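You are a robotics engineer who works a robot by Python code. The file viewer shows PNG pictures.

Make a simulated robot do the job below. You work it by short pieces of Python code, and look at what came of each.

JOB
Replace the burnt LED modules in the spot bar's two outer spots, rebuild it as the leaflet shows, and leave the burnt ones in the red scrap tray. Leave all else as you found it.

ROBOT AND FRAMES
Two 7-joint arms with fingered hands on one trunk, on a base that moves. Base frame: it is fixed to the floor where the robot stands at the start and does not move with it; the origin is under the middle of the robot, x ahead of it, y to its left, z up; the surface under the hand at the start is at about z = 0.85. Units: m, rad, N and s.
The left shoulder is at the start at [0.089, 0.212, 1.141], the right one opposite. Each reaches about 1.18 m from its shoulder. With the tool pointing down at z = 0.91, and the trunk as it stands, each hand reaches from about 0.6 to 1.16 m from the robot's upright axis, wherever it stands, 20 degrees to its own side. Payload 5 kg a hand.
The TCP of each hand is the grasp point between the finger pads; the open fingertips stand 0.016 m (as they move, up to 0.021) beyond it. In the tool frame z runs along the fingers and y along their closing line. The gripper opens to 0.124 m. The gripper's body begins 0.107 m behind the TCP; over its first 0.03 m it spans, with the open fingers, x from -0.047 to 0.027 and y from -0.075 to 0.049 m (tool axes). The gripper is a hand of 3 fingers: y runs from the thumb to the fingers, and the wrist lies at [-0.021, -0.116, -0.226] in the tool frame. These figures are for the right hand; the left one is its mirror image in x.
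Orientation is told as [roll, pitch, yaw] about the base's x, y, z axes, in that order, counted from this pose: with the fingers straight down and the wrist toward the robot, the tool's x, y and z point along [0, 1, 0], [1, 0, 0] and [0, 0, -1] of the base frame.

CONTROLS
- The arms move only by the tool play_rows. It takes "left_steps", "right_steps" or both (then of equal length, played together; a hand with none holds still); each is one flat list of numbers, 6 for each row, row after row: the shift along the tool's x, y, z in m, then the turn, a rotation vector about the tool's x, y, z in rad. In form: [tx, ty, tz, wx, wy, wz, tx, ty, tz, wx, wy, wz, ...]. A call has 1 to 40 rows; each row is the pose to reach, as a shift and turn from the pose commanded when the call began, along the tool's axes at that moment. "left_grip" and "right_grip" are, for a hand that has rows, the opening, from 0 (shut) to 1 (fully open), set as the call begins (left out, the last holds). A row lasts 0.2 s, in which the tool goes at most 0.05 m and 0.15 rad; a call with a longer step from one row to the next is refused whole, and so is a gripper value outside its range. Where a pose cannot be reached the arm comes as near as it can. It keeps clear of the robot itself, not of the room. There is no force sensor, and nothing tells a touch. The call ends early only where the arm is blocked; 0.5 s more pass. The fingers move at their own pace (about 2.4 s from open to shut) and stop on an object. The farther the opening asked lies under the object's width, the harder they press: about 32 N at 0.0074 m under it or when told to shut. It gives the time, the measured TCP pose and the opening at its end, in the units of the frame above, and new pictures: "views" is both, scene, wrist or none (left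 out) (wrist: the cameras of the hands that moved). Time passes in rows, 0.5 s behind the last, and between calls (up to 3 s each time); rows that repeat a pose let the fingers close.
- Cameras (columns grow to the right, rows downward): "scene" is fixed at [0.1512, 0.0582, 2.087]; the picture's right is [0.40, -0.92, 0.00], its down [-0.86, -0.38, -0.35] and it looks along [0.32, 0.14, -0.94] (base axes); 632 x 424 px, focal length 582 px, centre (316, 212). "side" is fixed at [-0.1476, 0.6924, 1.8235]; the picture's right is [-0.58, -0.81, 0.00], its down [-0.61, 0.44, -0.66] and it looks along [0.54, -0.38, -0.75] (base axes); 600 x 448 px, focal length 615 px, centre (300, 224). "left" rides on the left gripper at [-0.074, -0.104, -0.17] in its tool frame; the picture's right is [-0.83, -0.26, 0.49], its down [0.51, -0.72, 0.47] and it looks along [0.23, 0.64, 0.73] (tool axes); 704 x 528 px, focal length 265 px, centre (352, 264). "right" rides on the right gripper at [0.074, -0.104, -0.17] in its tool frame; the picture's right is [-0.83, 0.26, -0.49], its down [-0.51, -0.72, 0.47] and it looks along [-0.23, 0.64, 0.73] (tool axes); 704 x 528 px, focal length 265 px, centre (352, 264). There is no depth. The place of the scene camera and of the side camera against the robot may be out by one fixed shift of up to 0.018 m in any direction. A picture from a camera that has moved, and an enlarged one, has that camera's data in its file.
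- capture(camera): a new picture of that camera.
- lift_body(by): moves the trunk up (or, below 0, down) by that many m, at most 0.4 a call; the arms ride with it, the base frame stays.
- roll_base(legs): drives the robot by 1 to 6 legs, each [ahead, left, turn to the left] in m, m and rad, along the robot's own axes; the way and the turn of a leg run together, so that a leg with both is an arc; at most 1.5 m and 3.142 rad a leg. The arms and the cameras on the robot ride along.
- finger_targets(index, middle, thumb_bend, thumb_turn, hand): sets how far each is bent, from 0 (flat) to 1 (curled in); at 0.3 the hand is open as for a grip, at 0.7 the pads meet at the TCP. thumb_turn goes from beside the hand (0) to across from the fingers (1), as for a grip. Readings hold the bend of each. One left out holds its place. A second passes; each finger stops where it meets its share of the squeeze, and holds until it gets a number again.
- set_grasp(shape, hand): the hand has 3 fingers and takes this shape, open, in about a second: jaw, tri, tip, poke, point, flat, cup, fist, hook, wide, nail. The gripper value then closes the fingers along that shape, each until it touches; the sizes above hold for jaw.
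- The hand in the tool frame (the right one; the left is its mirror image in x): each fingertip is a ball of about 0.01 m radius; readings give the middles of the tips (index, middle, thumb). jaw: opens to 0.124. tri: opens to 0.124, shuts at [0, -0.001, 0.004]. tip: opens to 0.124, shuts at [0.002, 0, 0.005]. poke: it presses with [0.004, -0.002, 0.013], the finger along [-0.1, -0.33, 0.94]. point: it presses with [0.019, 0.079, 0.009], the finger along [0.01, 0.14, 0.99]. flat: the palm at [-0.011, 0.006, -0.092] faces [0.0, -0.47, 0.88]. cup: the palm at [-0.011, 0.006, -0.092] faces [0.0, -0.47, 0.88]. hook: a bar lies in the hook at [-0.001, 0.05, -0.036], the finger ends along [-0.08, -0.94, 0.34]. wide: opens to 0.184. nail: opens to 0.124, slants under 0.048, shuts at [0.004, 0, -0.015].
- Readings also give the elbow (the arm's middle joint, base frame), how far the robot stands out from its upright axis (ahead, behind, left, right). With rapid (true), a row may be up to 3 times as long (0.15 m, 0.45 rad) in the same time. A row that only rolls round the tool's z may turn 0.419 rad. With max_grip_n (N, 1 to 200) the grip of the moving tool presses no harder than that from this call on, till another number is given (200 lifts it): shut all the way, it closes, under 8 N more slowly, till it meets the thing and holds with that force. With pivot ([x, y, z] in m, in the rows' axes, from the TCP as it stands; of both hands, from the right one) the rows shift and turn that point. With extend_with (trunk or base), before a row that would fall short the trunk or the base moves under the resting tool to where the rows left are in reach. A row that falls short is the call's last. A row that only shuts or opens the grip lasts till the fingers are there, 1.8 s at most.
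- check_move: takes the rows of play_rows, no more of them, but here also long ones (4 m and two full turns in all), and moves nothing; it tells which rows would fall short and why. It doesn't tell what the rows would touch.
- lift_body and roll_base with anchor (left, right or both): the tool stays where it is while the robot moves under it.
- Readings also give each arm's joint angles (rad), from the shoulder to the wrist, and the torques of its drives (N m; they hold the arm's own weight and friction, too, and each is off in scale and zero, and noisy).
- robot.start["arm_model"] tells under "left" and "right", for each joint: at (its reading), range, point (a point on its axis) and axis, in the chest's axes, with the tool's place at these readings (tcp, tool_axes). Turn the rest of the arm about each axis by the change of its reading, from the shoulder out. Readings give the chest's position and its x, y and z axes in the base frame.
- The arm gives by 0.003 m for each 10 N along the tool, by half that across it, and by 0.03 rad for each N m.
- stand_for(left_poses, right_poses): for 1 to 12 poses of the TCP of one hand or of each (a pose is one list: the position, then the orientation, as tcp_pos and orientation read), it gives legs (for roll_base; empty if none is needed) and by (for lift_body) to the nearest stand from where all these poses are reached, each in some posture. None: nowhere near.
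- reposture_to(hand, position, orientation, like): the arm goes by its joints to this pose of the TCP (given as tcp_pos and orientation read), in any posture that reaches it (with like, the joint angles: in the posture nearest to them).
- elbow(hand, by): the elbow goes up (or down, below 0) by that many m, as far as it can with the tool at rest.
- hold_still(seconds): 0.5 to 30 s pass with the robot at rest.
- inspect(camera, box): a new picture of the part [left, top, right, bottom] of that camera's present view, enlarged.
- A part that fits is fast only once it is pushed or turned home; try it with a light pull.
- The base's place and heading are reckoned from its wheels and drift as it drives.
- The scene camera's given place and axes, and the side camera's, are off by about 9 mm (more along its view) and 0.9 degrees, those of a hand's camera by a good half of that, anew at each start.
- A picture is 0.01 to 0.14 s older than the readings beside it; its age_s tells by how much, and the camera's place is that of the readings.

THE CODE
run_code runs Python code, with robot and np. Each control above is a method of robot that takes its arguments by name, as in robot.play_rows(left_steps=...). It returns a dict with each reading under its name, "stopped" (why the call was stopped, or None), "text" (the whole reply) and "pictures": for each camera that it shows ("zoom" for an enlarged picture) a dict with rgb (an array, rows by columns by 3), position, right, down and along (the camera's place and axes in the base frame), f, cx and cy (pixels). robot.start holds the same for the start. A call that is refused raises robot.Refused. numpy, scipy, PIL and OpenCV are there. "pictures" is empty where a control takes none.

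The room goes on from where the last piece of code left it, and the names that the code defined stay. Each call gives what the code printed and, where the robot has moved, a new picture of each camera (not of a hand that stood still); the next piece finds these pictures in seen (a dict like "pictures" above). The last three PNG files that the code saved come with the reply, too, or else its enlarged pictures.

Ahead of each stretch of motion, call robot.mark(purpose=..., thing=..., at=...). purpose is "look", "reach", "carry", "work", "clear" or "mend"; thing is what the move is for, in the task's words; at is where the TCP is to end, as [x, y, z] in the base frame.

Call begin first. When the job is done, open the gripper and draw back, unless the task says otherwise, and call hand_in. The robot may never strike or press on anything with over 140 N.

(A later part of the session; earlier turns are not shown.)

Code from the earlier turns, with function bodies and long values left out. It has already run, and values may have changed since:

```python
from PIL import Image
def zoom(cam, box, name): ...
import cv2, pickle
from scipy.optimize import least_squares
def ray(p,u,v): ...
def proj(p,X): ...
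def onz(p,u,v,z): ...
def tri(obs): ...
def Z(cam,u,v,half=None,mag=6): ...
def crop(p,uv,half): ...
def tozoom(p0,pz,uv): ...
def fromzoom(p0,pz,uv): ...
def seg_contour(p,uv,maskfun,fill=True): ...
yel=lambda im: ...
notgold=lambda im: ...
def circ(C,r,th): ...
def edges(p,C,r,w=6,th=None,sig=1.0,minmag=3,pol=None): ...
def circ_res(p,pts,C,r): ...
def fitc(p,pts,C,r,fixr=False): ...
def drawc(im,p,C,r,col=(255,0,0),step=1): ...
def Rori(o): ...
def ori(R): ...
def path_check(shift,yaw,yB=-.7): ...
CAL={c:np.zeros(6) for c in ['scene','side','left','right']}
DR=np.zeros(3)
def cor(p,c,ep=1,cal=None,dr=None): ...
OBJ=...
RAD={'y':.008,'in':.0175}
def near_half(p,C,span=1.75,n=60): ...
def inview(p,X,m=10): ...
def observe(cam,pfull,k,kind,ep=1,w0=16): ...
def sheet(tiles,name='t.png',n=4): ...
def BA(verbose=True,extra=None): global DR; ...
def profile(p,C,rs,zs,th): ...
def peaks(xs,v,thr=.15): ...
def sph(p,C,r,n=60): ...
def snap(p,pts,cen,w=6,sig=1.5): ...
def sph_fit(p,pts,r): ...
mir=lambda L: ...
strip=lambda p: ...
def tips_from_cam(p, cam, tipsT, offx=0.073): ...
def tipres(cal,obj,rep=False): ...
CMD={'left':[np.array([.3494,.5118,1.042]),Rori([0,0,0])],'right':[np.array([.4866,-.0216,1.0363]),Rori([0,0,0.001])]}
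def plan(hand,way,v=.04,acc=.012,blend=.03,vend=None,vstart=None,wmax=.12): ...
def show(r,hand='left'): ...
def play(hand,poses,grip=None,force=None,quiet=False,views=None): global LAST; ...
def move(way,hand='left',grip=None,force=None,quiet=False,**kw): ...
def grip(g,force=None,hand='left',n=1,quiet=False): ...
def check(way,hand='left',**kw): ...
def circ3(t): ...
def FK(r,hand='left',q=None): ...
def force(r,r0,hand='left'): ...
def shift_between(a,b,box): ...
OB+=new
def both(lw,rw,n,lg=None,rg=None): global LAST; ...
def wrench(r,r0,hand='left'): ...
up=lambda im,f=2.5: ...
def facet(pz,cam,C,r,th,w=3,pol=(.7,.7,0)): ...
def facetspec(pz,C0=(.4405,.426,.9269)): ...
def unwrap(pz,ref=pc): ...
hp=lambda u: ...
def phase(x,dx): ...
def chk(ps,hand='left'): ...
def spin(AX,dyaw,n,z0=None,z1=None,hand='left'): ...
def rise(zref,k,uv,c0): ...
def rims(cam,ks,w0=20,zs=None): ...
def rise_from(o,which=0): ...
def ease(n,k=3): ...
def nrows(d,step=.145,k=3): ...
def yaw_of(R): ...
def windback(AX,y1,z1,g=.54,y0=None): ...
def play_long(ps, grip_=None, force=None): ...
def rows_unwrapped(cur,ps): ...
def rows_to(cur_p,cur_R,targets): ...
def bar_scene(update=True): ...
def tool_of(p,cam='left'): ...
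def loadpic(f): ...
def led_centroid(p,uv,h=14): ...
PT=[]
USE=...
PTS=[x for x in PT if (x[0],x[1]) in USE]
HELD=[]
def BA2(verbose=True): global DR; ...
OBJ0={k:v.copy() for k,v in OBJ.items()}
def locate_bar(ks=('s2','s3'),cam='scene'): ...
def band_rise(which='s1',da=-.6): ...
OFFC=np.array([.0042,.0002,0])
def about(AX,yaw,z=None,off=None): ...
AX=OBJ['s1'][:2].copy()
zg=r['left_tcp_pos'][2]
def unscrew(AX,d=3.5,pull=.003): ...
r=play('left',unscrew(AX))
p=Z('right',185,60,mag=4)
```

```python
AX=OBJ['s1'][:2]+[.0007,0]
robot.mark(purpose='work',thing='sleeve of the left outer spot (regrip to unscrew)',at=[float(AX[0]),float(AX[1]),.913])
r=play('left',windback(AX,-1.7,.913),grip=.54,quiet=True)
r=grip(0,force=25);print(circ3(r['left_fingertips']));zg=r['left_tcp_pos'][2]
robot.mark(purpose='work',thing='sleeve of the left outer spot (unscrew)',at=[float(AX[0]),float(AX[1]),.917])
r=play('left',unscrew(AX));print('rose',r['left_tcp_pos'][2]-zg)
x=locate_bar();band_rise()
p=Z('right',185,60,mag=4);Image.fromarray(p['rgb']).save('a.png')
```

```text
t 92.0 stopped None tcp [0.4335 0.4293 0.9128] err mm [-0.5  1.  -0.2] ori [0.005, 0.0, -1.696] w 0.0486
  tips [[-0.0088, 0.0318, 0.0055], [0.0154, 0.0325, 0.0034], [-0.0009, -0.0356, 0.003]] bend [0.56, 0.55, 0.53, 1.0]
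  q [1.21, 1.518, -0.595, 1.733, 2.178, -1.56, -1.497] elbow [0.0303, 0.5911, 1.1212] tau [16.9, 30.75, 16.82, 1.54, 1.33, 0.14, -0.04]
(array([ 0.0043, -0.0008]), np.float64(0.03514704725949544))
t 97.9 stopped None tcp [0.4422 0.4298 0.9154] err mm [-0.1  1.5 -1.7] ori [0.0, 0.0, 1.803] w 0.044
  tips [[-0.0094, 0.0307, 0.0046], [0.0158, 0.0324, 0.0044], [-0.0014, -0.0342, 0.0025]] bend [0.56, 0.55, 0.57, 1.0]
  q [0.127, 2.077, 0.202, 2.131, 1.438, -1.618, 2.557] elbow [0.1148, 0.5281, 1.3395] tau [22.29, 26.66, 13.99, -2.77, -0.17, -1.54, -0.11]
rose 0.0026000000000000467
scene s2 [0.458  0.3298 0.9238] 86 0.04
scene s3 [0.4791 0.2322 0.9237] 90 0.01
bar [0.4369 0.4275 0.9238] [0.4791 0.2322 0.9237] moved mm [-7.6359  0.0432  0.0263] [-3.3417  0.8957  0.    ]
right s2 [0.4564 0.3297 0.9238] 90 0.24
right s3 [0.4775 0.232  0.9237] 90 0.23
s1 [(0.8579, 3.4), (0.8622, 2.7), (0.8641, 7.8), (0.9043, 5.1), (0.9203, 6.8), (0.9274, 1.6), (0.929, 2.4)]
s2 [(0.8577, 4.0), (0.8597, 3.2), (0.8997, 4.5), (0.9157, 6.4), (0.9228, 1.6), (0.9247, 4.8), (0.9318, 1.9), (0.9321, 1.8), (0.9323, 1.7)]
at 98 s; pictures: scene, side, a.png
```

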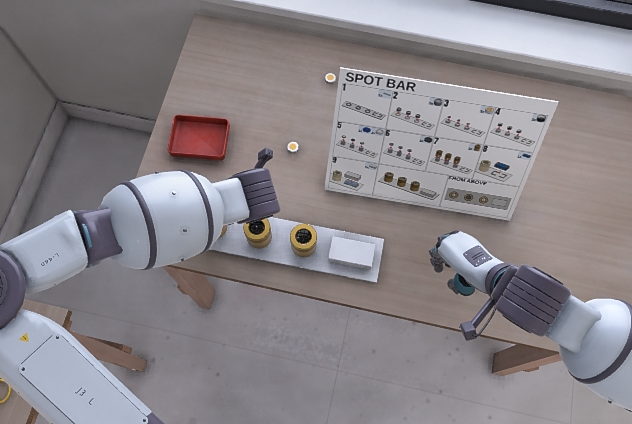

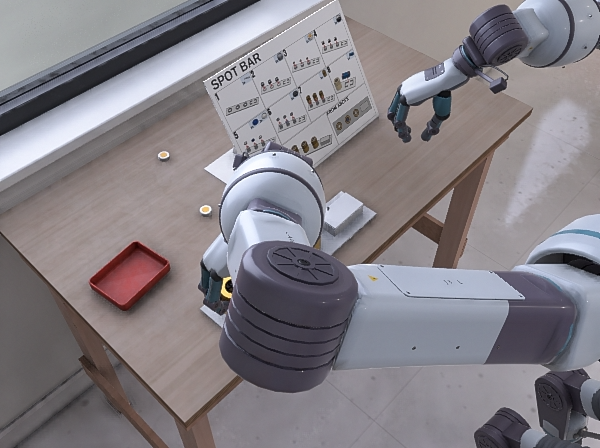

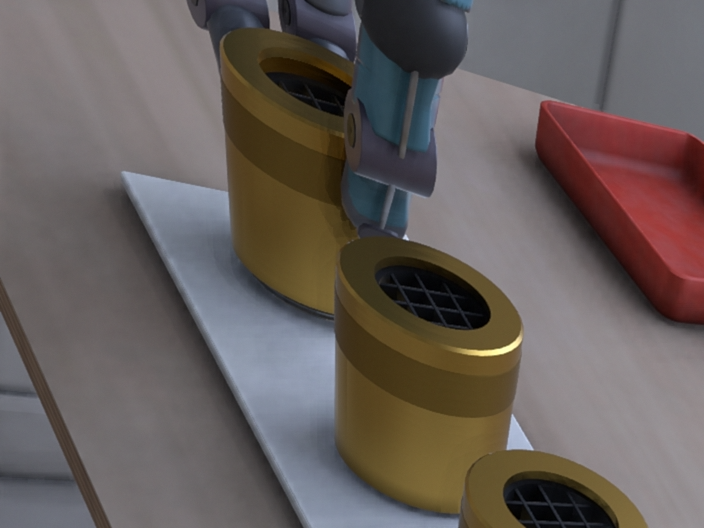

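```python
AX=OBJ['s1'][:2]+[.001,0]
robot.mark(purpose='work',thing='sleeve of the left outer spot (regrip to unscrew)',at=[float(AX[0]),float(AX[1]),.914])
r=play('left',windback(AX,-1.7,.914),grip=.54,quiet=True)
r=grip(0,force=25);print(circ3(r['left_fingertips']));zg=r['left_tcp_pos'][2]
robot.mark(purpose='work',thing='sleeve of the left outer spot (unscrew)',at=[float(AX[0]),float(AX[1]),.919])
r=play('left',unscrew(AX,pull=.004));print('rose',r['left_tcp_pos'][2]-zg)
x=locate_bar();band_rise()
p=Z('right',185,60,mag=4);Image.fromarray(p['rgb']).save('a.png')
```

```text
t 106.8 stopped None tcp [0.4323 0.429  0.9131] err mm [-1.5  0.8 -0.9] ori [0.002, 0.0, -1.701] w 0.0483
  tips [[-0.0088, 0.0308, 0.0052], [0.0162, 0.0339, 0.0048], [-0.0004, -0.0354, 0.0027]] bend [0.56, 0.55, 0.53, 1.0]
  q [1.227, 1.52, -0.607, 1.733, 2.182, -1.566, -1.499] elbow [0.0271, 0.5872, 1.1228] tau [16.92, 30.52, 16.96, 1.32, 1.27, 0.13, -0.01]
(array([ 0.0078, -0.0007]), np.float64(0.035630362957364645))
t 112.8 stopped None tcp [0.4424 0.4299 0.9163] err mm [ 0.4  1.7 -2.8] ori [0.001, -0.001, 1.802] w 0.0437
  tips [[-0.0097, 0.0295, 0.0055], [0.0156, 0.0332, 0.0046], [-0.0009, -0.0349, 0.0041]] bend [0.57, 0.55, 0.57, 1.0]
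  q [0.134, 2.082, 0.195, 2.131, 1.445, -1.614, 2.553] elbow [0.1166, 0.5282, 1.342] tau [22.16, 27.0, 14.49, -3.07, -0.35, -1.58, -0.04]
rose 0.0031999999999999806
scene s2 [0.4581 0.3299 0.9238] 85 0.12
scene s3 [0.4791 0.2322 0.9237] 90 0.01
bar [0.437  0.4276 0.9238] [0.4791 0.2322 0.9237] moved mm [-7.5177  0.1958  0.0263] [-3.343  0.903  0.   ]
right s2 [0.4564 0.3298 0.9238] 90 0.25
right s3 [0.4775 0.2321 0.9237] 90 0.22
s1 [(0.8579, 2.9), (0.8622, 2.8), (0.8652, 8.9), (0.9054, 5.3), (0.9214, 7.0), (0.9301, 2.6)]
s2 [(0.8574, 3.8), (0.8577, 3.9), (0.8597, 3.2), (0.8997, 4.6), (0.9157, 6.6), (0.9228, 1.3), (0.9246, 4.8), (0.9319, 2.0), (0.9321, 2.0)]
at 113 s; pictures: scene, side, a.png
```

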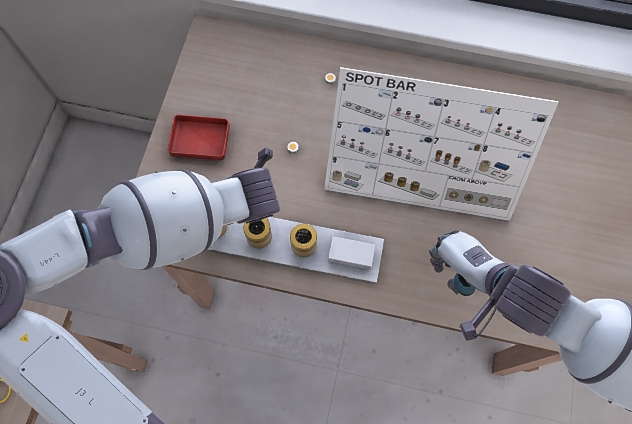

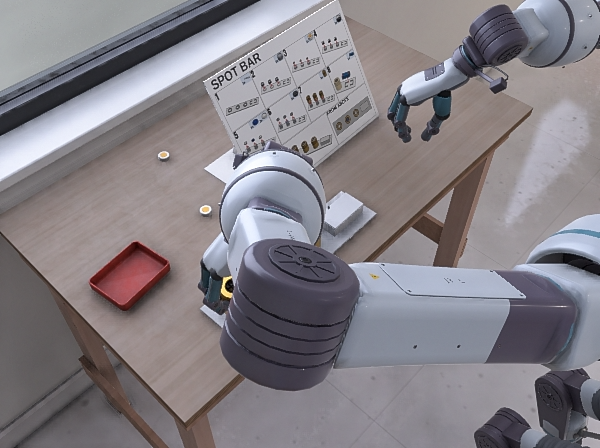

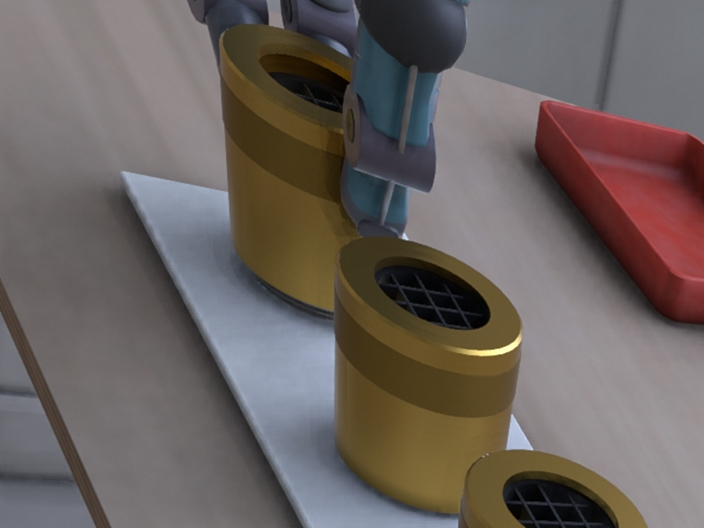

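```python
AX=OBJ['s1'][:2]+[.001,0]
robot.mark(purpose='work',thing='sleeve of the left outer spot (regrip to unscrew)',at=[float(AX[0]),float(AX[1]),.915])
r=play('left',windback(AX,-1.7,.915),grip=.54,quiet=True)
r=grip(0,force=25);print(circ3(r['left_fingertips']));zg=r['left_tcp_pos'][2]
robot.mark(purpose='work',thing='sleeve of the left outer spot (unscrew)',at=[float(AX[0]),float(AX[1]),.92])
ps=unscrew(AX,pull=.004)
r=play('left',ps);print('rose',r['left_tcp_pos'][2]-zg)
x=locate_bar();band_rise()
p=Z('right',178,66,mag=7);Image.fromarray(p['rgb']).save('a.png')
```

```text
t 121.5 stopped None tcp [0.4345 0.4296 0.9141] err mm [ 0.6  1.2 -0.9] ori [0.005, 0.002, -1.703] w 0.0481
  tips [[-0.0076, 0.0328, 0.0055], [0.0165, 0.0336, 0.0043], [0.0001, -0.035, 0.0026]] bend [0.55, 0.55, 0.54, 1.0]
  q [1.234, 1.52, -0.616, 1.733, 2.178, -1.566, -1.499] elbow [0.0317, 0.5888, 1.1241] tau [16.95, 29.82, 17.17, 1.49, 1.44, -0.05, 0.04]
(array([ 0.0056, -0.    ]), np.float64(0.035379433184109146))
t 127.5 stopped None tcp [0.4423 0.4298 0.9197] err mm [ 0.1  1.4 -0.4] ori [-0.003, 0.001, 1.803] w 0.0441
  tips [[-0.0088, 0.0311, 0.0049], [0.0166, 0.0321, 0.0052], [0.0001, -0.035, 0.0026]] bend [0.56, 0.55, 0.57, 1.0]
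  q [0.134, 2.075, 0.201, 2.133, 1.438, -1.621, 2.553] elbow [0.1137, 0.5307, 1.3422] tau [20.38, 26.19, 13.36, -3.86, -0.76, -1.01, 0.02]
rose 0.005599999999999938
scene s2 [0.458  0.3299 0.9238] 86 0.04
scene s3 [0.4791 0.2322 0.9237] 90 0.02
bar [0.4369 0.4275 0.9238] [0.4791 0.2322 0.9237] moved mm [-7.5907  0.1093  0.0263] [-3.3424  0.9016  0.    ]
right s2 [0.457  0.3279 0.9238] 90 0.39
right s3 [0.478  0.231  0.9237] 90 0.2
s1 [(0.8591, 2.3), (0.8604, 2.4), (0.8628, 2.0), (0.8648, 2.6), (0.8688, 2.4), (0.87, 5.1), (0.9095, 5.3), (0.9252, 7.1), (0.9322, 1.6), (0.9339, 2.5)]
s2 [(0.8582, 3.9), (0.8603, 3.2), (0.9, 4.5), (0.9159, 6.7), (0.923, 1.5), (0.9248, 5.0), (0.9319, 2.1), (0.9321, 2.2)]
at 128 s; pictures: scene, left, side, a.png
```

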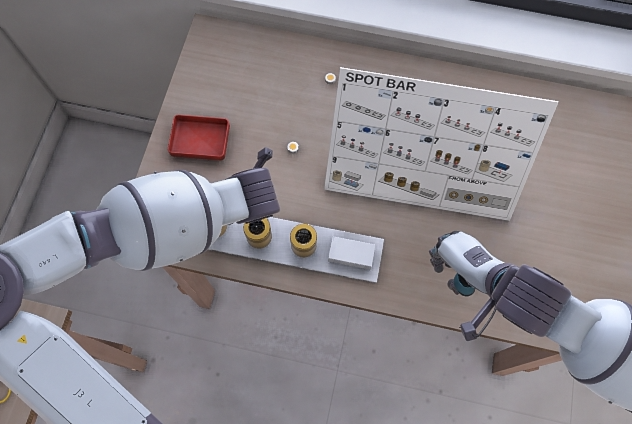

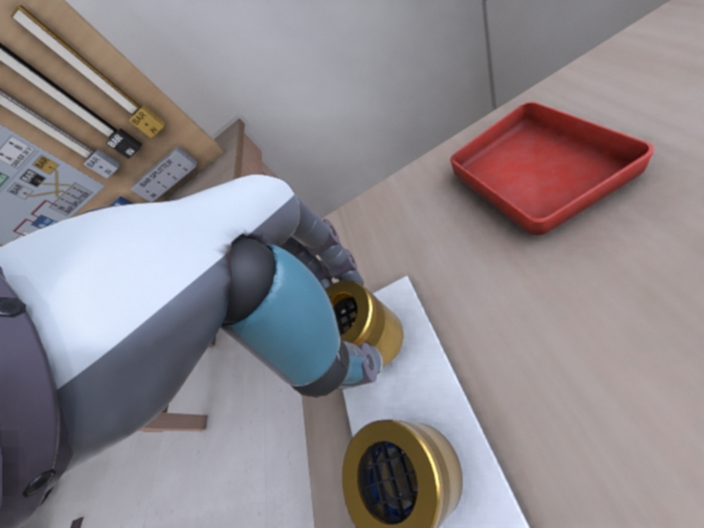

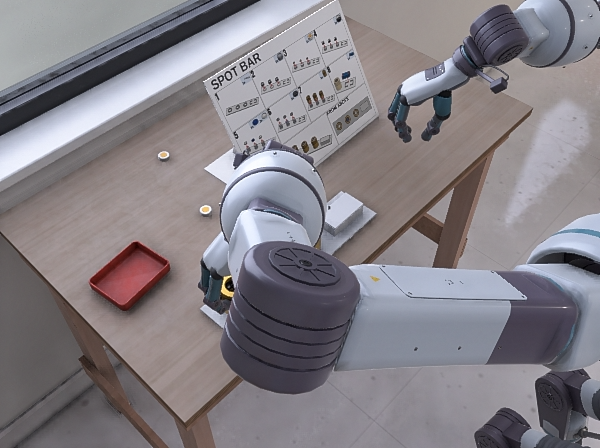

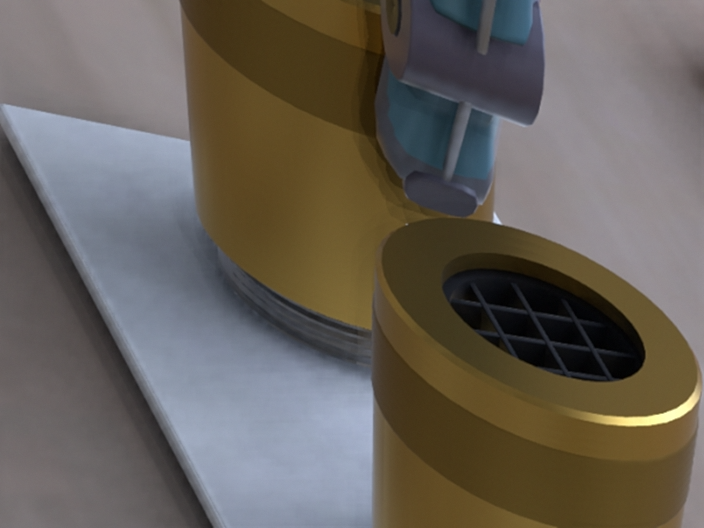

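```python
p0=CMD['left'][0].copy();YW=.2
PS=np.array([.405,.552])
tp,_=about(np.r_[PS,0],YW,.904)
way=[(np.r_[p0[:2],1.005],1.8,.012),(np.r_[tp[:2],1.0],YW,.04),(tp,YW)]
ps=plan('left',way,v=.035,vstart=(.01,.06),vend=(.006,.008),wmax=.13);print(len(ps),chk(ps))
for q in ps: print(q[0],round(yaw_of(q[1]),2))
```

```text
25 every row is in reach
left fingertips at the last pose, as now bent (base frame): [[0.437, 0.545, 0.899], [0.433, 0.57, 0.899], [0.372, 0.541, 0.901]]
[0.4422 0.4284 0.9283] 1.8
[0.4422 0.4284 0.9382] 1.8
[0.4422 0.4284 0.9481] 1.8
[0.4422 0.4284 0.958 ] 1.8
[0.4422 0.4284 0.968 ] 1.8
[0.4422 0.4284 0.9779] 1.8
[0.4422 0.4284 0.9913] 1.8
[0.4409 0.4326 1.0048] 1.74
[0.4381 0.4416 1.0044] 1.62
[0.4353 0.4509 1.0041] 1.5
[0.4324 0.4601 1.0037] 1.37
[0.4296 0.4694 1.0033] 1.25
[0.4268 0.4786 1.0029] 1.13
[0.424  0.4878 1.0025] 1.0
[0.4212 0.4971 1.0021] 0.88
[0.4183 0.5063 1.0017] 0.76
[0.4155 0.5155 1.0014] 0.63
[0.4127 0.5248 1.001 ] 0.51
[0.4099 0.534  1.0006] 0.39
[0.4071 0.5431 0.9957] 0.26
[0.4057 0.5477 0.9676] 0.2
[0.4056 0.5478 0.9369] 0.2
[0.4056 0.5478 0.9179] 0.2
[0.4056 0.5478 0.9097] 0.2
[0.4056 0.5478 0.904 ] 0.2
at 128 s; pictures: scene, side
```

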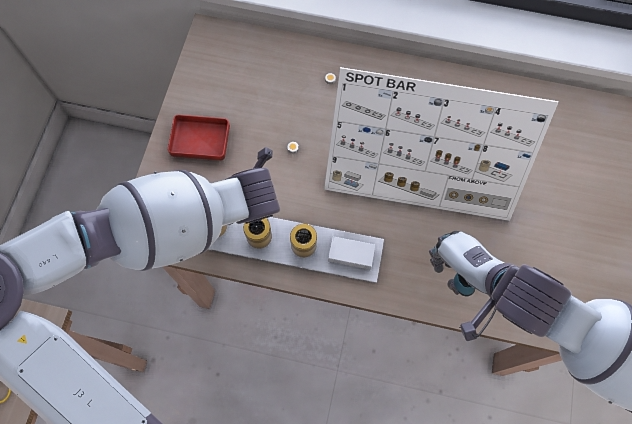

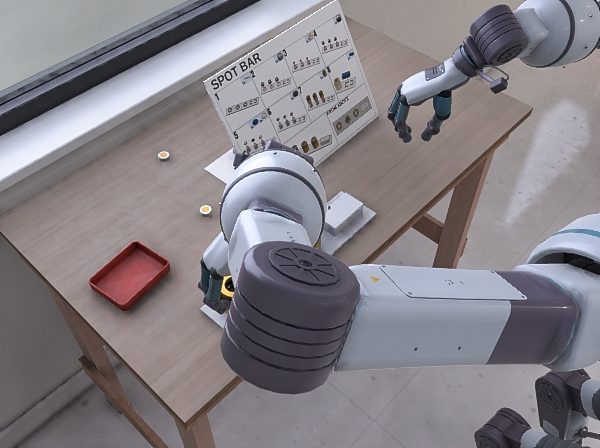

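```python
robot.mark(purpose='carry',thing='sleeve of the left outer spot (to the table)',at=[float(tp[0]),float(tp[1]),.904])
SLV1=dict(cmd=p0.copy(),yaw=1.8)
r=move([(np.r_[p0[:2],.998],1.8)],v=.014,vstart=(.006,.012))
p=Z('right',180,45,mag=5);Image.fromarray(p['rgb']).save('a.png')
p=Z('left',385,350,mag=4);Image.fromarray(p['rgb']).save('b.png')
```

```text
t 129.6 stopped None tcp [0.4416 0.4296 0.9966] err mm [-0.6  1.2 -1.4] ori [-0.001, 0.001, 1.801] w 0.0441
  tips [[-0.0088, 0.0311, 0.0049], [0.0166, 0.0321, 0.0052], [0.0001, -0.035, 0.0026]] bend [0.56, 0.55, 0.57, 1.0]
  q [0.283, 2.089, 0.211, 2.115, 1.527, -1.716, 2.457] elbow [0.0831, 0.525, 1.3642] tau [19.15, 27.8, 13.59, -4.82, -0.95, -1.04, 0.08]
at 130 s; pictures: scene, left, side, a.png, b.png
```

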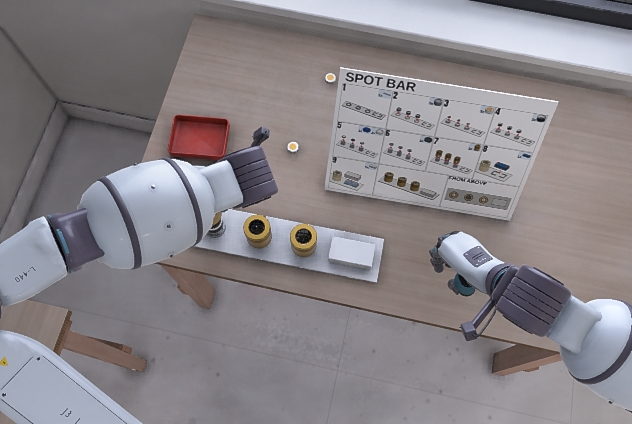

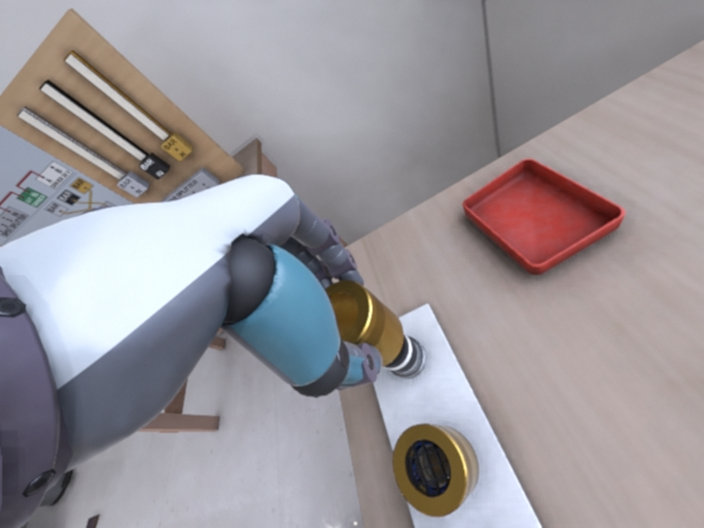

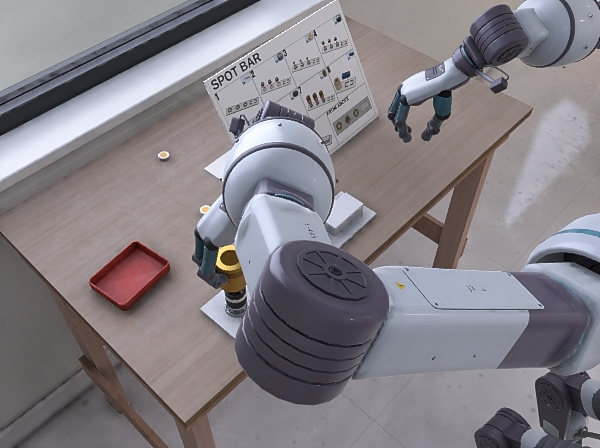

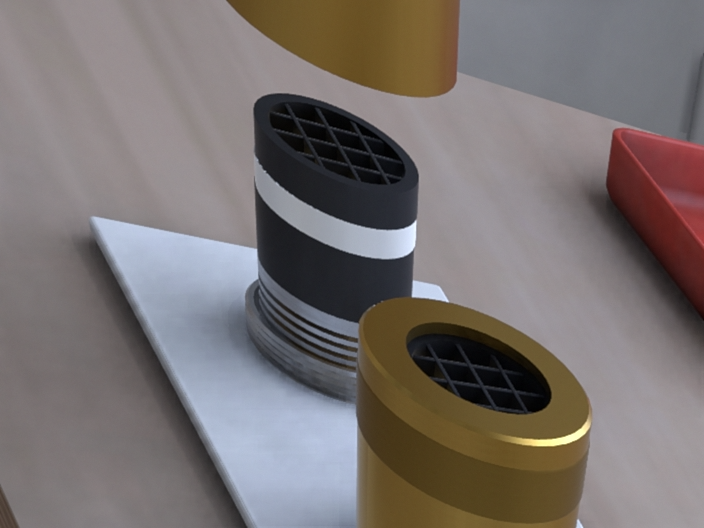

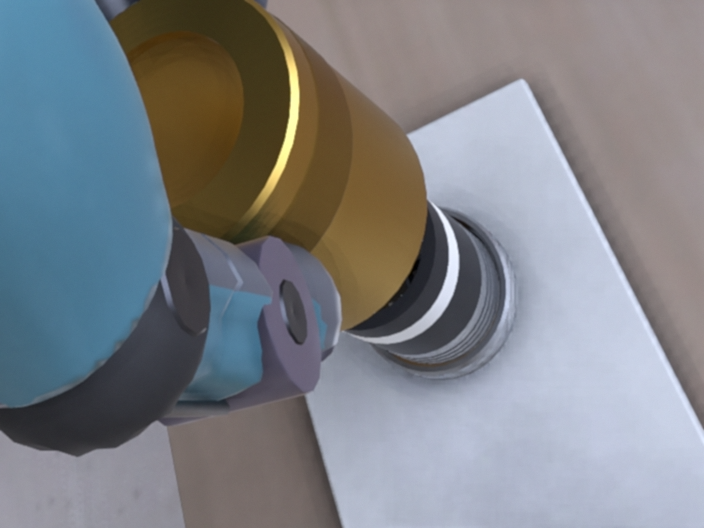

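```python
REF_SL=dict(left=p,cmd=CMD['left'][0].copy(),bar=OBJ['s1'].copy(),tips=r['left_fingertips'])
way=[(np.r_[tp[:2],.995],YW,.04),(tp,YW)]
r=move(way,v=.035,vend=(.006,.008),wmax=.13)
p=Z('left',365,340,mag=3);Image.fromarray(p['rgb']).save('b.png')
```

```text
t 133.9 stopped None tcp [0.4037 0.548  0.9028] err mm [-1.9  0.2 -1.2] ori [0.0, -0.003, 0.204] w 0.0441
  tips [[-0.0088, 0.0311, 0.0049], [0.0166, 0.0321, 0.0052], [0.0004, -0.0337, 0.0037]] bend [0.56, 0.55, 0.57, 1.0]
  q [1.206, 2.049, -0.983, 2.072, 1.426, -0.538, 0.559] elbow [-0.1179, 0.5516, 1.3077] tau [5.55, 30.28, 15.61, -3.26, -0.21, 1.36, 0.09]
at 134 s; pictures: scene, left, side, b.png
```

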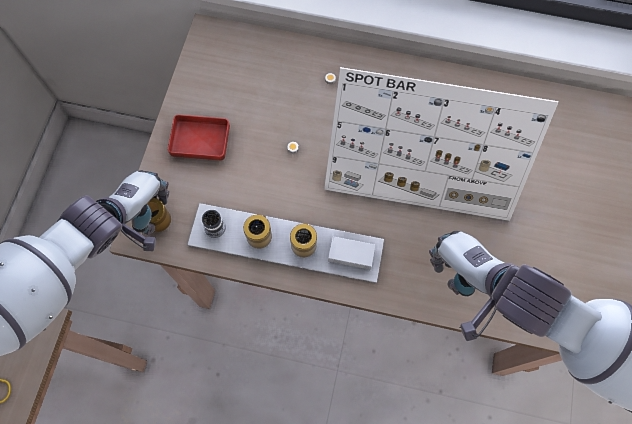

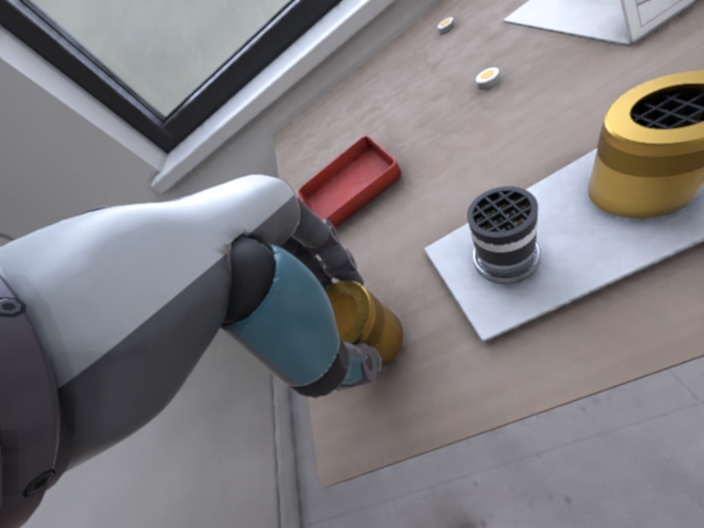

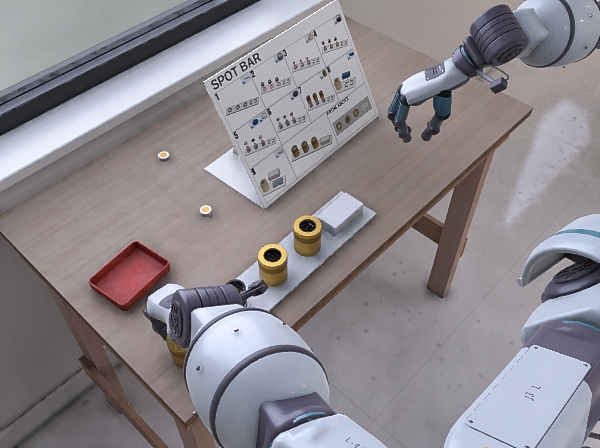

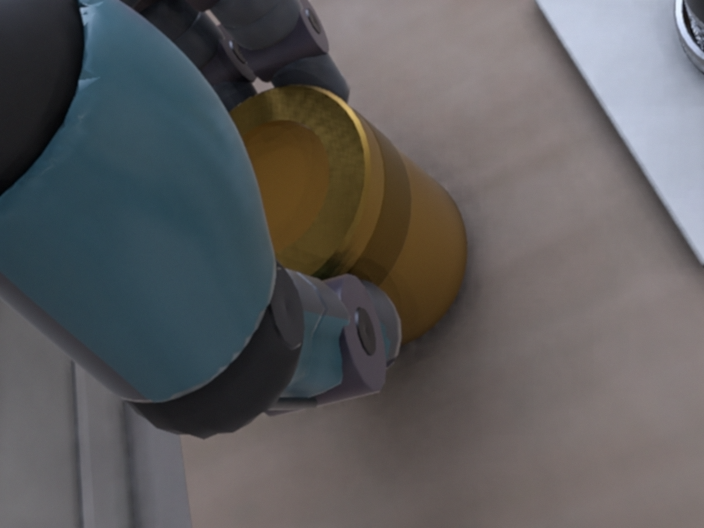

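```python
PL=robot.capture(camera='left')['pictures']['left']
pzr=Z('left',505,233,mag=4.6);pz=cor(pzr,'left');Image.fromarray(pz['rgb']).save('a.png')
ps_=Z('scene',212,222,mag=8);Image.fromarray(ps_['rgb']).save('b.png')
C=np.r_[OBJ['s1'][:2],.9205]
for w in(25,10,4):
    pts=edges(pz,C,.021,w,th=near_half(pz,C,1.5)+np.pi,pol=(.6,.6,.6));C,r_,e=fitc(pz,pts,C,.021,True)
print(C,e,fitc(pz,pts,C,.021))
zs=np.arange(.85,.925,.0001)
print(peaks(zs,profile(pz,C,0*zs+.021,zs,near_half(pz,C,.2,15)),.1))
rs=np.arange(.01,.03,.0001)
for da in(np.pi/2,-np.pi/2): print(peaks(rs,profile(pz,C,rs,0*rs+C[2],near_half(pz,C,.1,9)+da),.1))
for da in(np.pi/2,-np.pi/2): print('ring',peaks(rs,profile(pz,C,rs,0*rs+.866,near_half(pz,C,.1,9)+da),.1))
x=locate_bar()
```

```text
[0.4318 0.427  0.9205] 1.6227389737511464 (array([0.4321, 0.4269, 0.9205]), np.float64(0.02072743096106674), np.float64(1.4194673602219083))
[(0.8517, 6.1), (0.852, 6.1), (0.8524, 6.1), (0.8526, 6.0), (0.853, 12.9), (0.8534, 37.5), (0.8749, 5.6), (0.8811, 4.8), (0.8825, 4.6), (0.8838, 9.4), (0.8854, 9.4), (0.8866, 11.3), (0.8881, 10.8), (0.8894, 12.2), (0.8938, 12.0), (0.9127, 18.0), (0.9206, 15.2)]
[(0.0116, 8.2), (0.0125, 7.6), (0.0129, 7.4), (0.016, 10.9), (0.0194, 28.7)]
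[(0.0125, 2.8), (0.0139, 8.7), (0.0147, 4.7), (0.0155, 11.7), (0.0188, 22.6)]
ring [(0.014, 3.8), (0.015, 3.6), (0.0177, 2.1), (0.0184, 5.8), (0.0188, 7.6), (0.0193, 6.7), (0.02, 17.0), (0.0213, 8.8), (0.0225, 3.8), (0.0244, 2.6), (0.0252, 1.7)]
ring [(0.0141, 3.7), (0.0149, 4.0), (0.0154, 2.7), (0.0178, 8.0), (0.0189, 10.3), (0.0195, 24.6), (0.0212, 22.6), (0.0226, 12.9), (0.024, 2.9)]
scene s2 [0.458  0.3299 0.9238] 90 0.01
scene s3 [0.4791 0.2322 0.9237] 90 0.01
bar [0.4369 0.4275 0.9238] [0.4791 0.2322 0.9237] moved mm [-7.607   0.1099  0.0263] [-3.3478  0.9027  0.    ]
at 134 s; pictures: a.png, b.png
```

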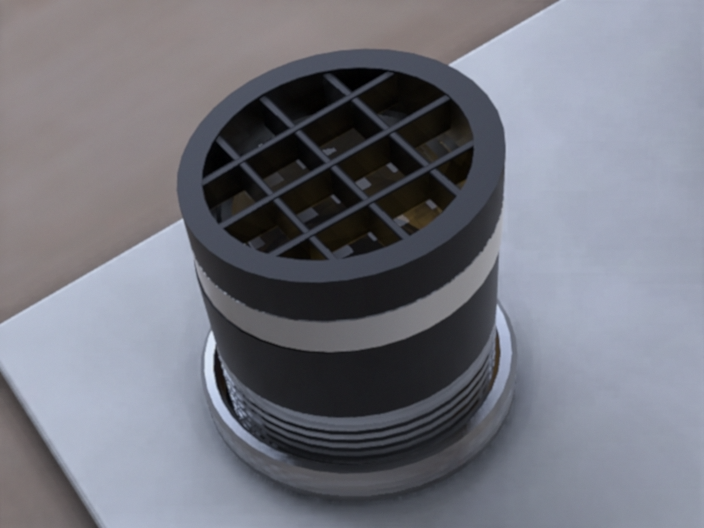

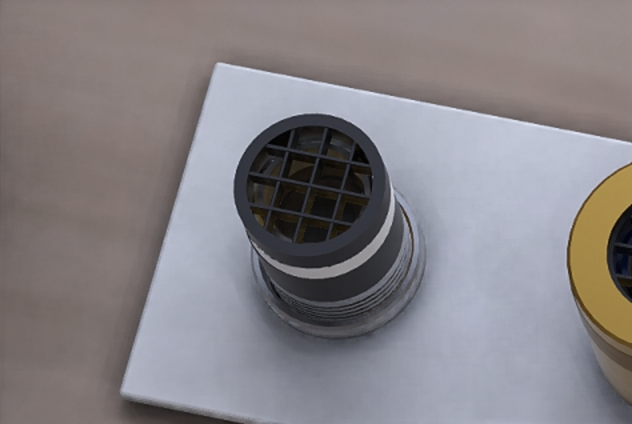

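```python
def fit_top(p,C,r,ws=(12,6,3),th=None,pol=None,fixr=True):
    C=np.array(C,float)
    for w in ws:
        pts=edges(p,C,r,w,th=th(p,C) if th else None,pol=pol,minmag=2);C,r2,e=fitc(p,pts,C,r,fixr)
        if not fixr: r=r2
    return C,r,e,pts
far=lambda p,C:near_half(p,C,1.75)+np.pi
sc=cor(ps_,'scene')
for z in(.9205,):
    a=fit_top(sc,[.437,.4275,z],.0193,th=far,pol=(.6,.6,.6),fixr=False);print('scene',a[:3])
    b=fit_top(pz,[.434,.427,z],.0193,ws=(20,8,3),th=far,pol=(.6,.6,.6),fixr=False);print('left',b[:3])
im=pz['rgb'].copy();drawc(im,pz,b[0],b[1]);Image.fromarray(im).save('a.png')
zs=np.arange(.85,.925,.0001)
print('left z',peaks(zs,profile(pz,b[0],0*zs+b[1],zs,near_half(pz,b[0],.2,15)),.08))
print('scene z',peaks(zs,profile(sc,a[0],0*zs+a[1],zs,near_half(sc,a[0],.2,15)),.08))
rs=np.arange(.01,.03,.0001)
for da in(np.pi/2,-np.pi/2,np.pi): print(peaks(rs,profile(pz,b[0],rs,0*rs+b[0][2],near_half(pz,b[0],.1,9)+da),.1))
pr=cor(Z('right',178,55,mag=6),'right');c=fit_top(pr,[.4355,.426,.9205],b[1],ws=(20,8,3),th=far,pol=(.6,.6,.6));print('right',c[:3])
print('right z',peaks(zs,profile(pr,c[0],0*zs+c[1],zs,near_half(pr,c[0],.15,15)-.5),.08))
print('LED check',[observe('left',PL,k,'y')['C']-OBJ[k] for k in('ledA',)], tool_of(PL)[0])
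```

```text
scene (array([0.4373, 0.4262, 0.9205]), np.float64(0.01990842594371614), np.float64(0.027678054225491744))
left (array([0.4334, 0.4263, 0.9205]), np.float64(0.019409521386800313), np.float64(1.1111483677087381))
left z [(0.8552, 1.5), (0.8593, 3.4), (0.8681, 5.3), (0.873, 1.9), (0.8745, 4.4), (0.876, 4.4), (0.8773, 8.8), (0.879, 8.7), (0.8802, 10.8), (0.8818, 10.4), (0.8831, 11.8), (0.885, 2.4), (0.8876, 11.6), (0.9071, 17.6), (0.9153, 15.0)]
scene z [(0.8517, 1.5), (0.8538, 1.7), (0.8556, 0.9), (0.8596, 1.2), (0.8632, 1.1), (0.868, 1.4), (0.8697, 2.9), (0.8713, 2.0), (0.8727, 2.9), (0.8742, 3.2), (0.8757, 3.1), (0.8772, 3.3), (0.8789, 4.9), (0.8832, 5.5), (0.9023, 9.9), (0.9106, 10.0), (0.9205, 1.3)]
[(0.0108, 6.7), (0.0159, 14.2), (0.0195, 33.4)]
[(0.0106, 3.7), (0.0118, 2.0), (0.0124, 3.0), (0.0141, 2.3), (0.016, 16.2), (0.0195, 12.4)]
[(0.0116, 9.3), (0.013, 8.5), (0.0169, 2.5), (0.0171, 2.5), (0.0189, 2.7), (0.0197, 21.4), (0.0231, 15.4)]
right (array([0.4364, 0.4222, 0.9205]), np.float64(0.019409521386800313), np.float64(0.24753174198988992))
right z [(0.8556, 4.1), (0.8571, 10.5), (0.8592, 3.1), (0.8672, 8.6), (0.8682, 7.5), (0.8693, 13.0), (0.8708, 13.7), (0.8722, 18.4), (0.8738, 19.5), (0.8751, 21.7), (0.8768, 21.6), (0.8781, 22.4), (0.8827, 19.0), (0.9022, 33.4), (0.9104, 34.4), (0.9202, 5.1), (0.9224, 5.6), (0.9229, 3.5), (0.9232, 3.3)]
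left ledA [0.6857 0.3514 0.862 ] 90 0.49
LED check [array([-0.0007, -0.0011,  0.    ])] [0.4049 0.5473 0.9044]
at 134 s; pictures: a.png
```

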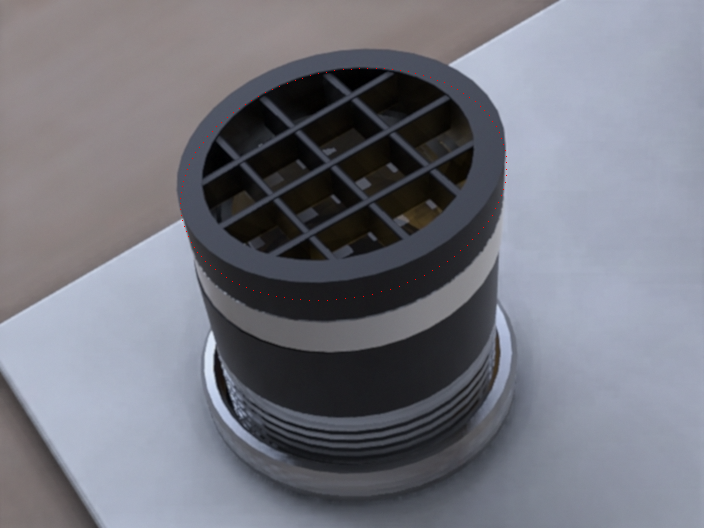

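```python
BIAS=np.array([.0008,0,.0003])
def at(C,z,yaw,off=None): return about(np.r_[C[:2],0],yaw,z,off)[0]+BIAS
STK1=np.array([.4372,.4266])
robot.mark(purpose='clear',thing='sleeve of the left outer spot',at=[float(tp[0]),float(tp[1]),.955])
r=grip(.54,n=2,quiet=True)
robot.mark(purpose='reach',thing='reflector with lens and grid of the left outer spot',at=at(STK1,.896,YW).tolist())
p0=CMD['left'][0].copy()
r=move([(np.r_[p0[:2],.965],YW,.02),(at(STK1,.965,YW),YW,.015),(at(STK1,.945,YW),YW)],v=.035,vstart=(.01,.02))
pf=robot.capture(camera='left')['pictures']['left'];pz=cor(Z('left',375,330,mag=4),'left');print(tool_of(pf)[0])
b=fit_top(pz,[*STK1,.9205],.016,ws=(8,5,3),pol=(.6,.6,.6));print(b[:3])
im=pz['rgb'].copy();drawc(im,pz,b[0],.016);drawc(im,pz,[*STK1,.9205],.02,(0,255,0));drawc(im,pz,[*STK1,.883],.02,(0,255,0));Image.fromarray(im).save('a.png')
```

```text
t 137.7 stopped None tcp [0.4381 0.4234 0.9447] err mm [-0.5  1.  -0.6] ori [0.0, -0.003, 0.204] w 0.0672
  tips [[-0.008, 0.0426, 0.0052], [0.016, 0.0425, 0.0046], [-0.0008, -0.0442, 0.004]] bend [0.48, 0.48, 0.48, 1.0]
  q [1.136, 1.955, -0.702, 2.257, 1.237, -0.806, 0.908] elbow [-0.0825, 0.5676, 1.2892] tau [8.62, 27.89, 14.68, -2.76, -0.57, 0.91, 0.07]
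[0.4393 0.4225 0.9464]
(array([0.4392, 0.4261, 0.9205]), 0.016, np.float64(1.797289575400995))
at 138 s; pictures: scene, left, side, a.png
```

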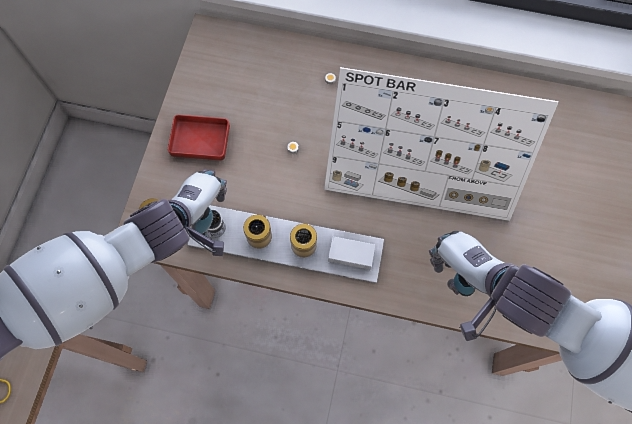

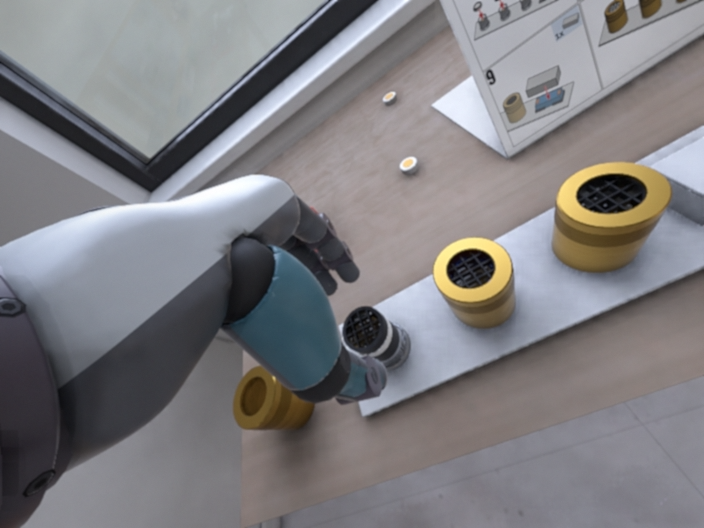

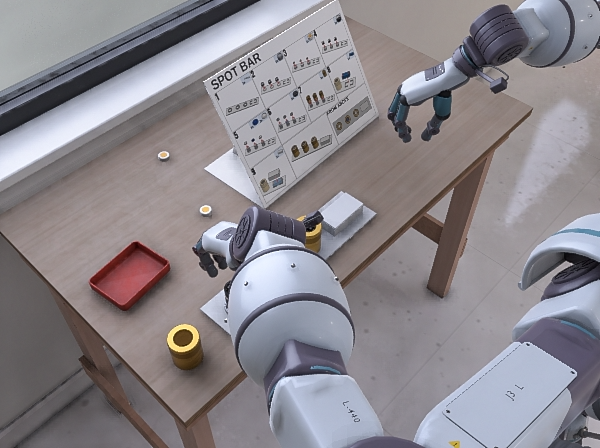

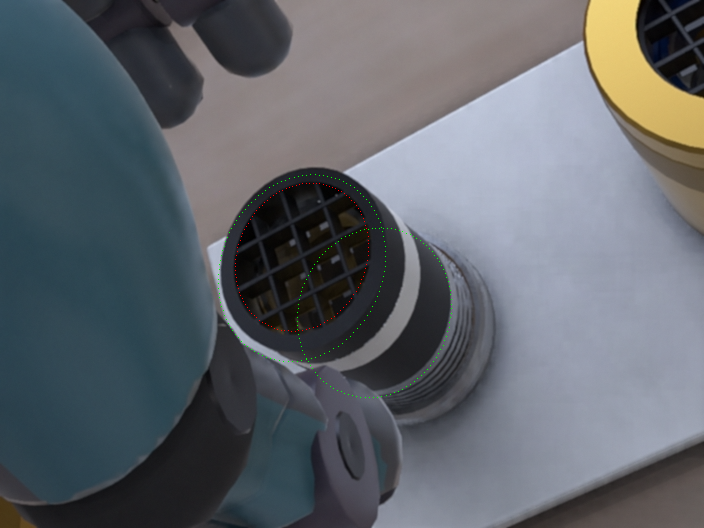

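```python
r=move([(at(STK1,.8962,YW),YW)],v=.02,quiet=True)
qa=Z('right',178,60,mag=6)
r=grip(0,force=7);print(circ3(r['left_fingertips']))
qb=Z('right',178,60,mag=6);Image.fromarray(np.hstack([qa['rgb'],qb['rgb']])).save('a.png')
HS1=Z('left',365,330,mag=5);Image.fromarray(HS1['rgb']).save('b.png')
```

```text
t 140.8 stopped None tcp [0.4382 0.4235 0.8964] err mm [-0.4  1.1 -0.1] ori [0.0, -0.003, 0.204] w 0.0297
  tips [[-0.0077, 0.0229, 0.0061], [0.0158, 0.0236, 0.0051], [0.0003, -0.0291, 0.0037]] bend [0.62, 0.61, 0.59, 1.0]
  q [1.11, 1.911, -0.778, 2.257, 1.096, -0.763, 0.99] elbow [-0.0675, 0.5691, 1.2728] tau [8.53, 28.11, 14.41, -0.79, -0.52, 0.87, 0.06]
(array([ 0.0048, -0.0018]), np.float64(0.027674713427413487))
at 141 s; pictures: scene, left, side, a.png, b.png
```

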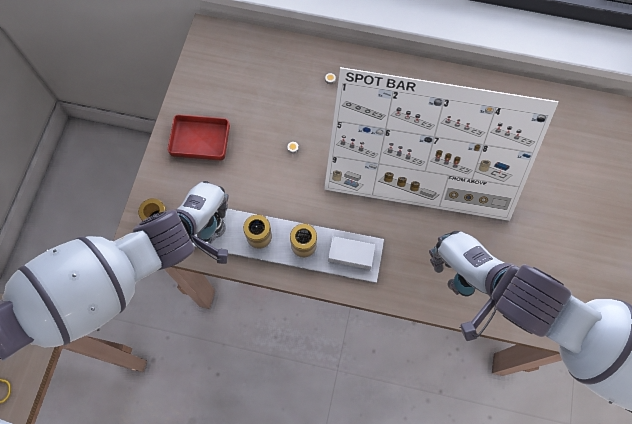

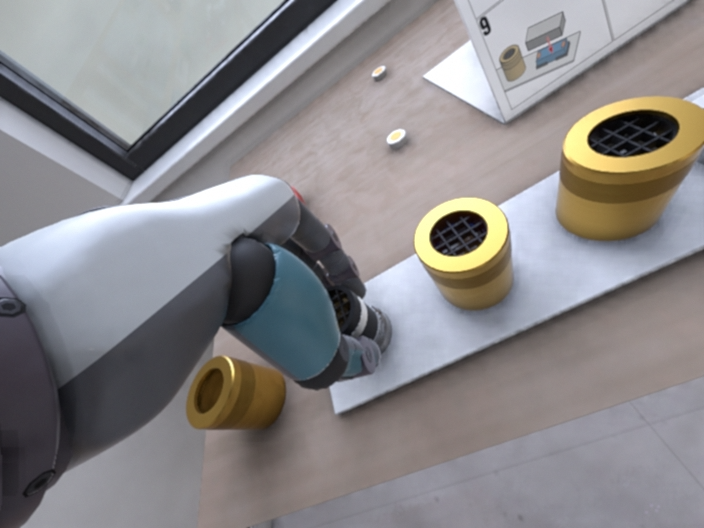

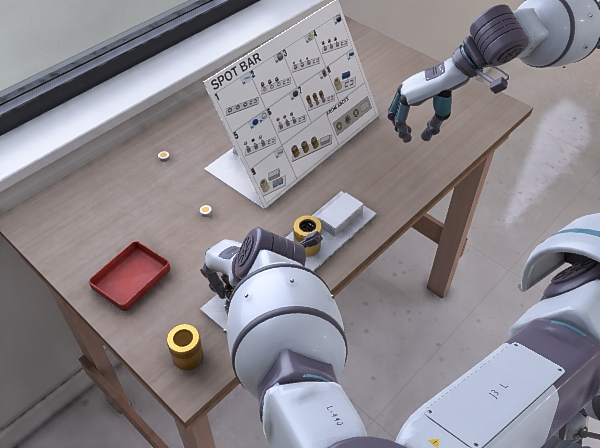

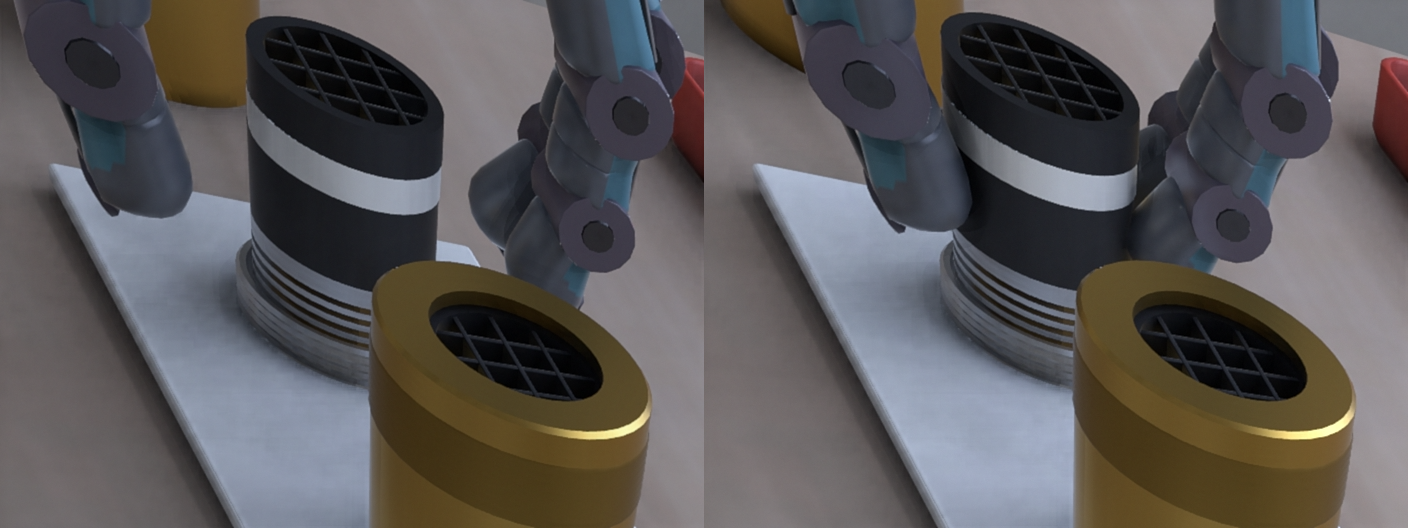

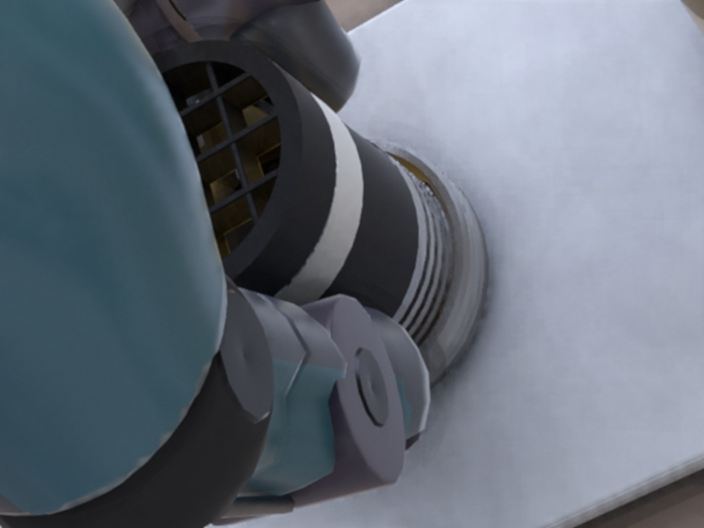

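```python
PK1=np.array([.545,.445])
GS1=CMD['left'][0].copy();TS1=r['left_fingertips']
robot.mark(purpose='carry',thing='reflector with lens and grid of the left outer spot (to the table)',at=at(PK1,.865,YW).tolist())
r=move([(GS1+[0,0,.03],YW)],v=.007,acc=.003);print(circ3(r['left_fingertips']))
qb=Z('right',178,52,mag=6);Image.fromarray(qb['rgb']).save('a.png')
HS1b=Z('left',375,345,mag=5);Image.fromarray(HS1b['rgb']).save('b.png')
```

```text
t 142.6 stopped None tcp [0.4379 0.4231 0.9251] err mm [-0.7  0.7 -1.4] ori [0.0, -0.003, 0.204] w 0.0302
  tips [[-0.0077, 0.0229, 0.0061], [0.0158, 0.0236, 0.0051], [-0.0013, -0.029, 0.0031]] bend [0.62, 0.61, 0.58, 1.0]
  q [1.133, 1.937, -0.737, 2.258, 1.183, -0.791, 0.939] elbow [-0.0773, 0.5659, 1.2831] tau [8.21, 28.49, 15.1, -2.0, -0.44, 0.82, -0.01]
(array([ 0.0048, -0.0019]), np.float64(0.027774691150497518))
at 143 s; pictures: scene, left, side, a.png, b.png
```

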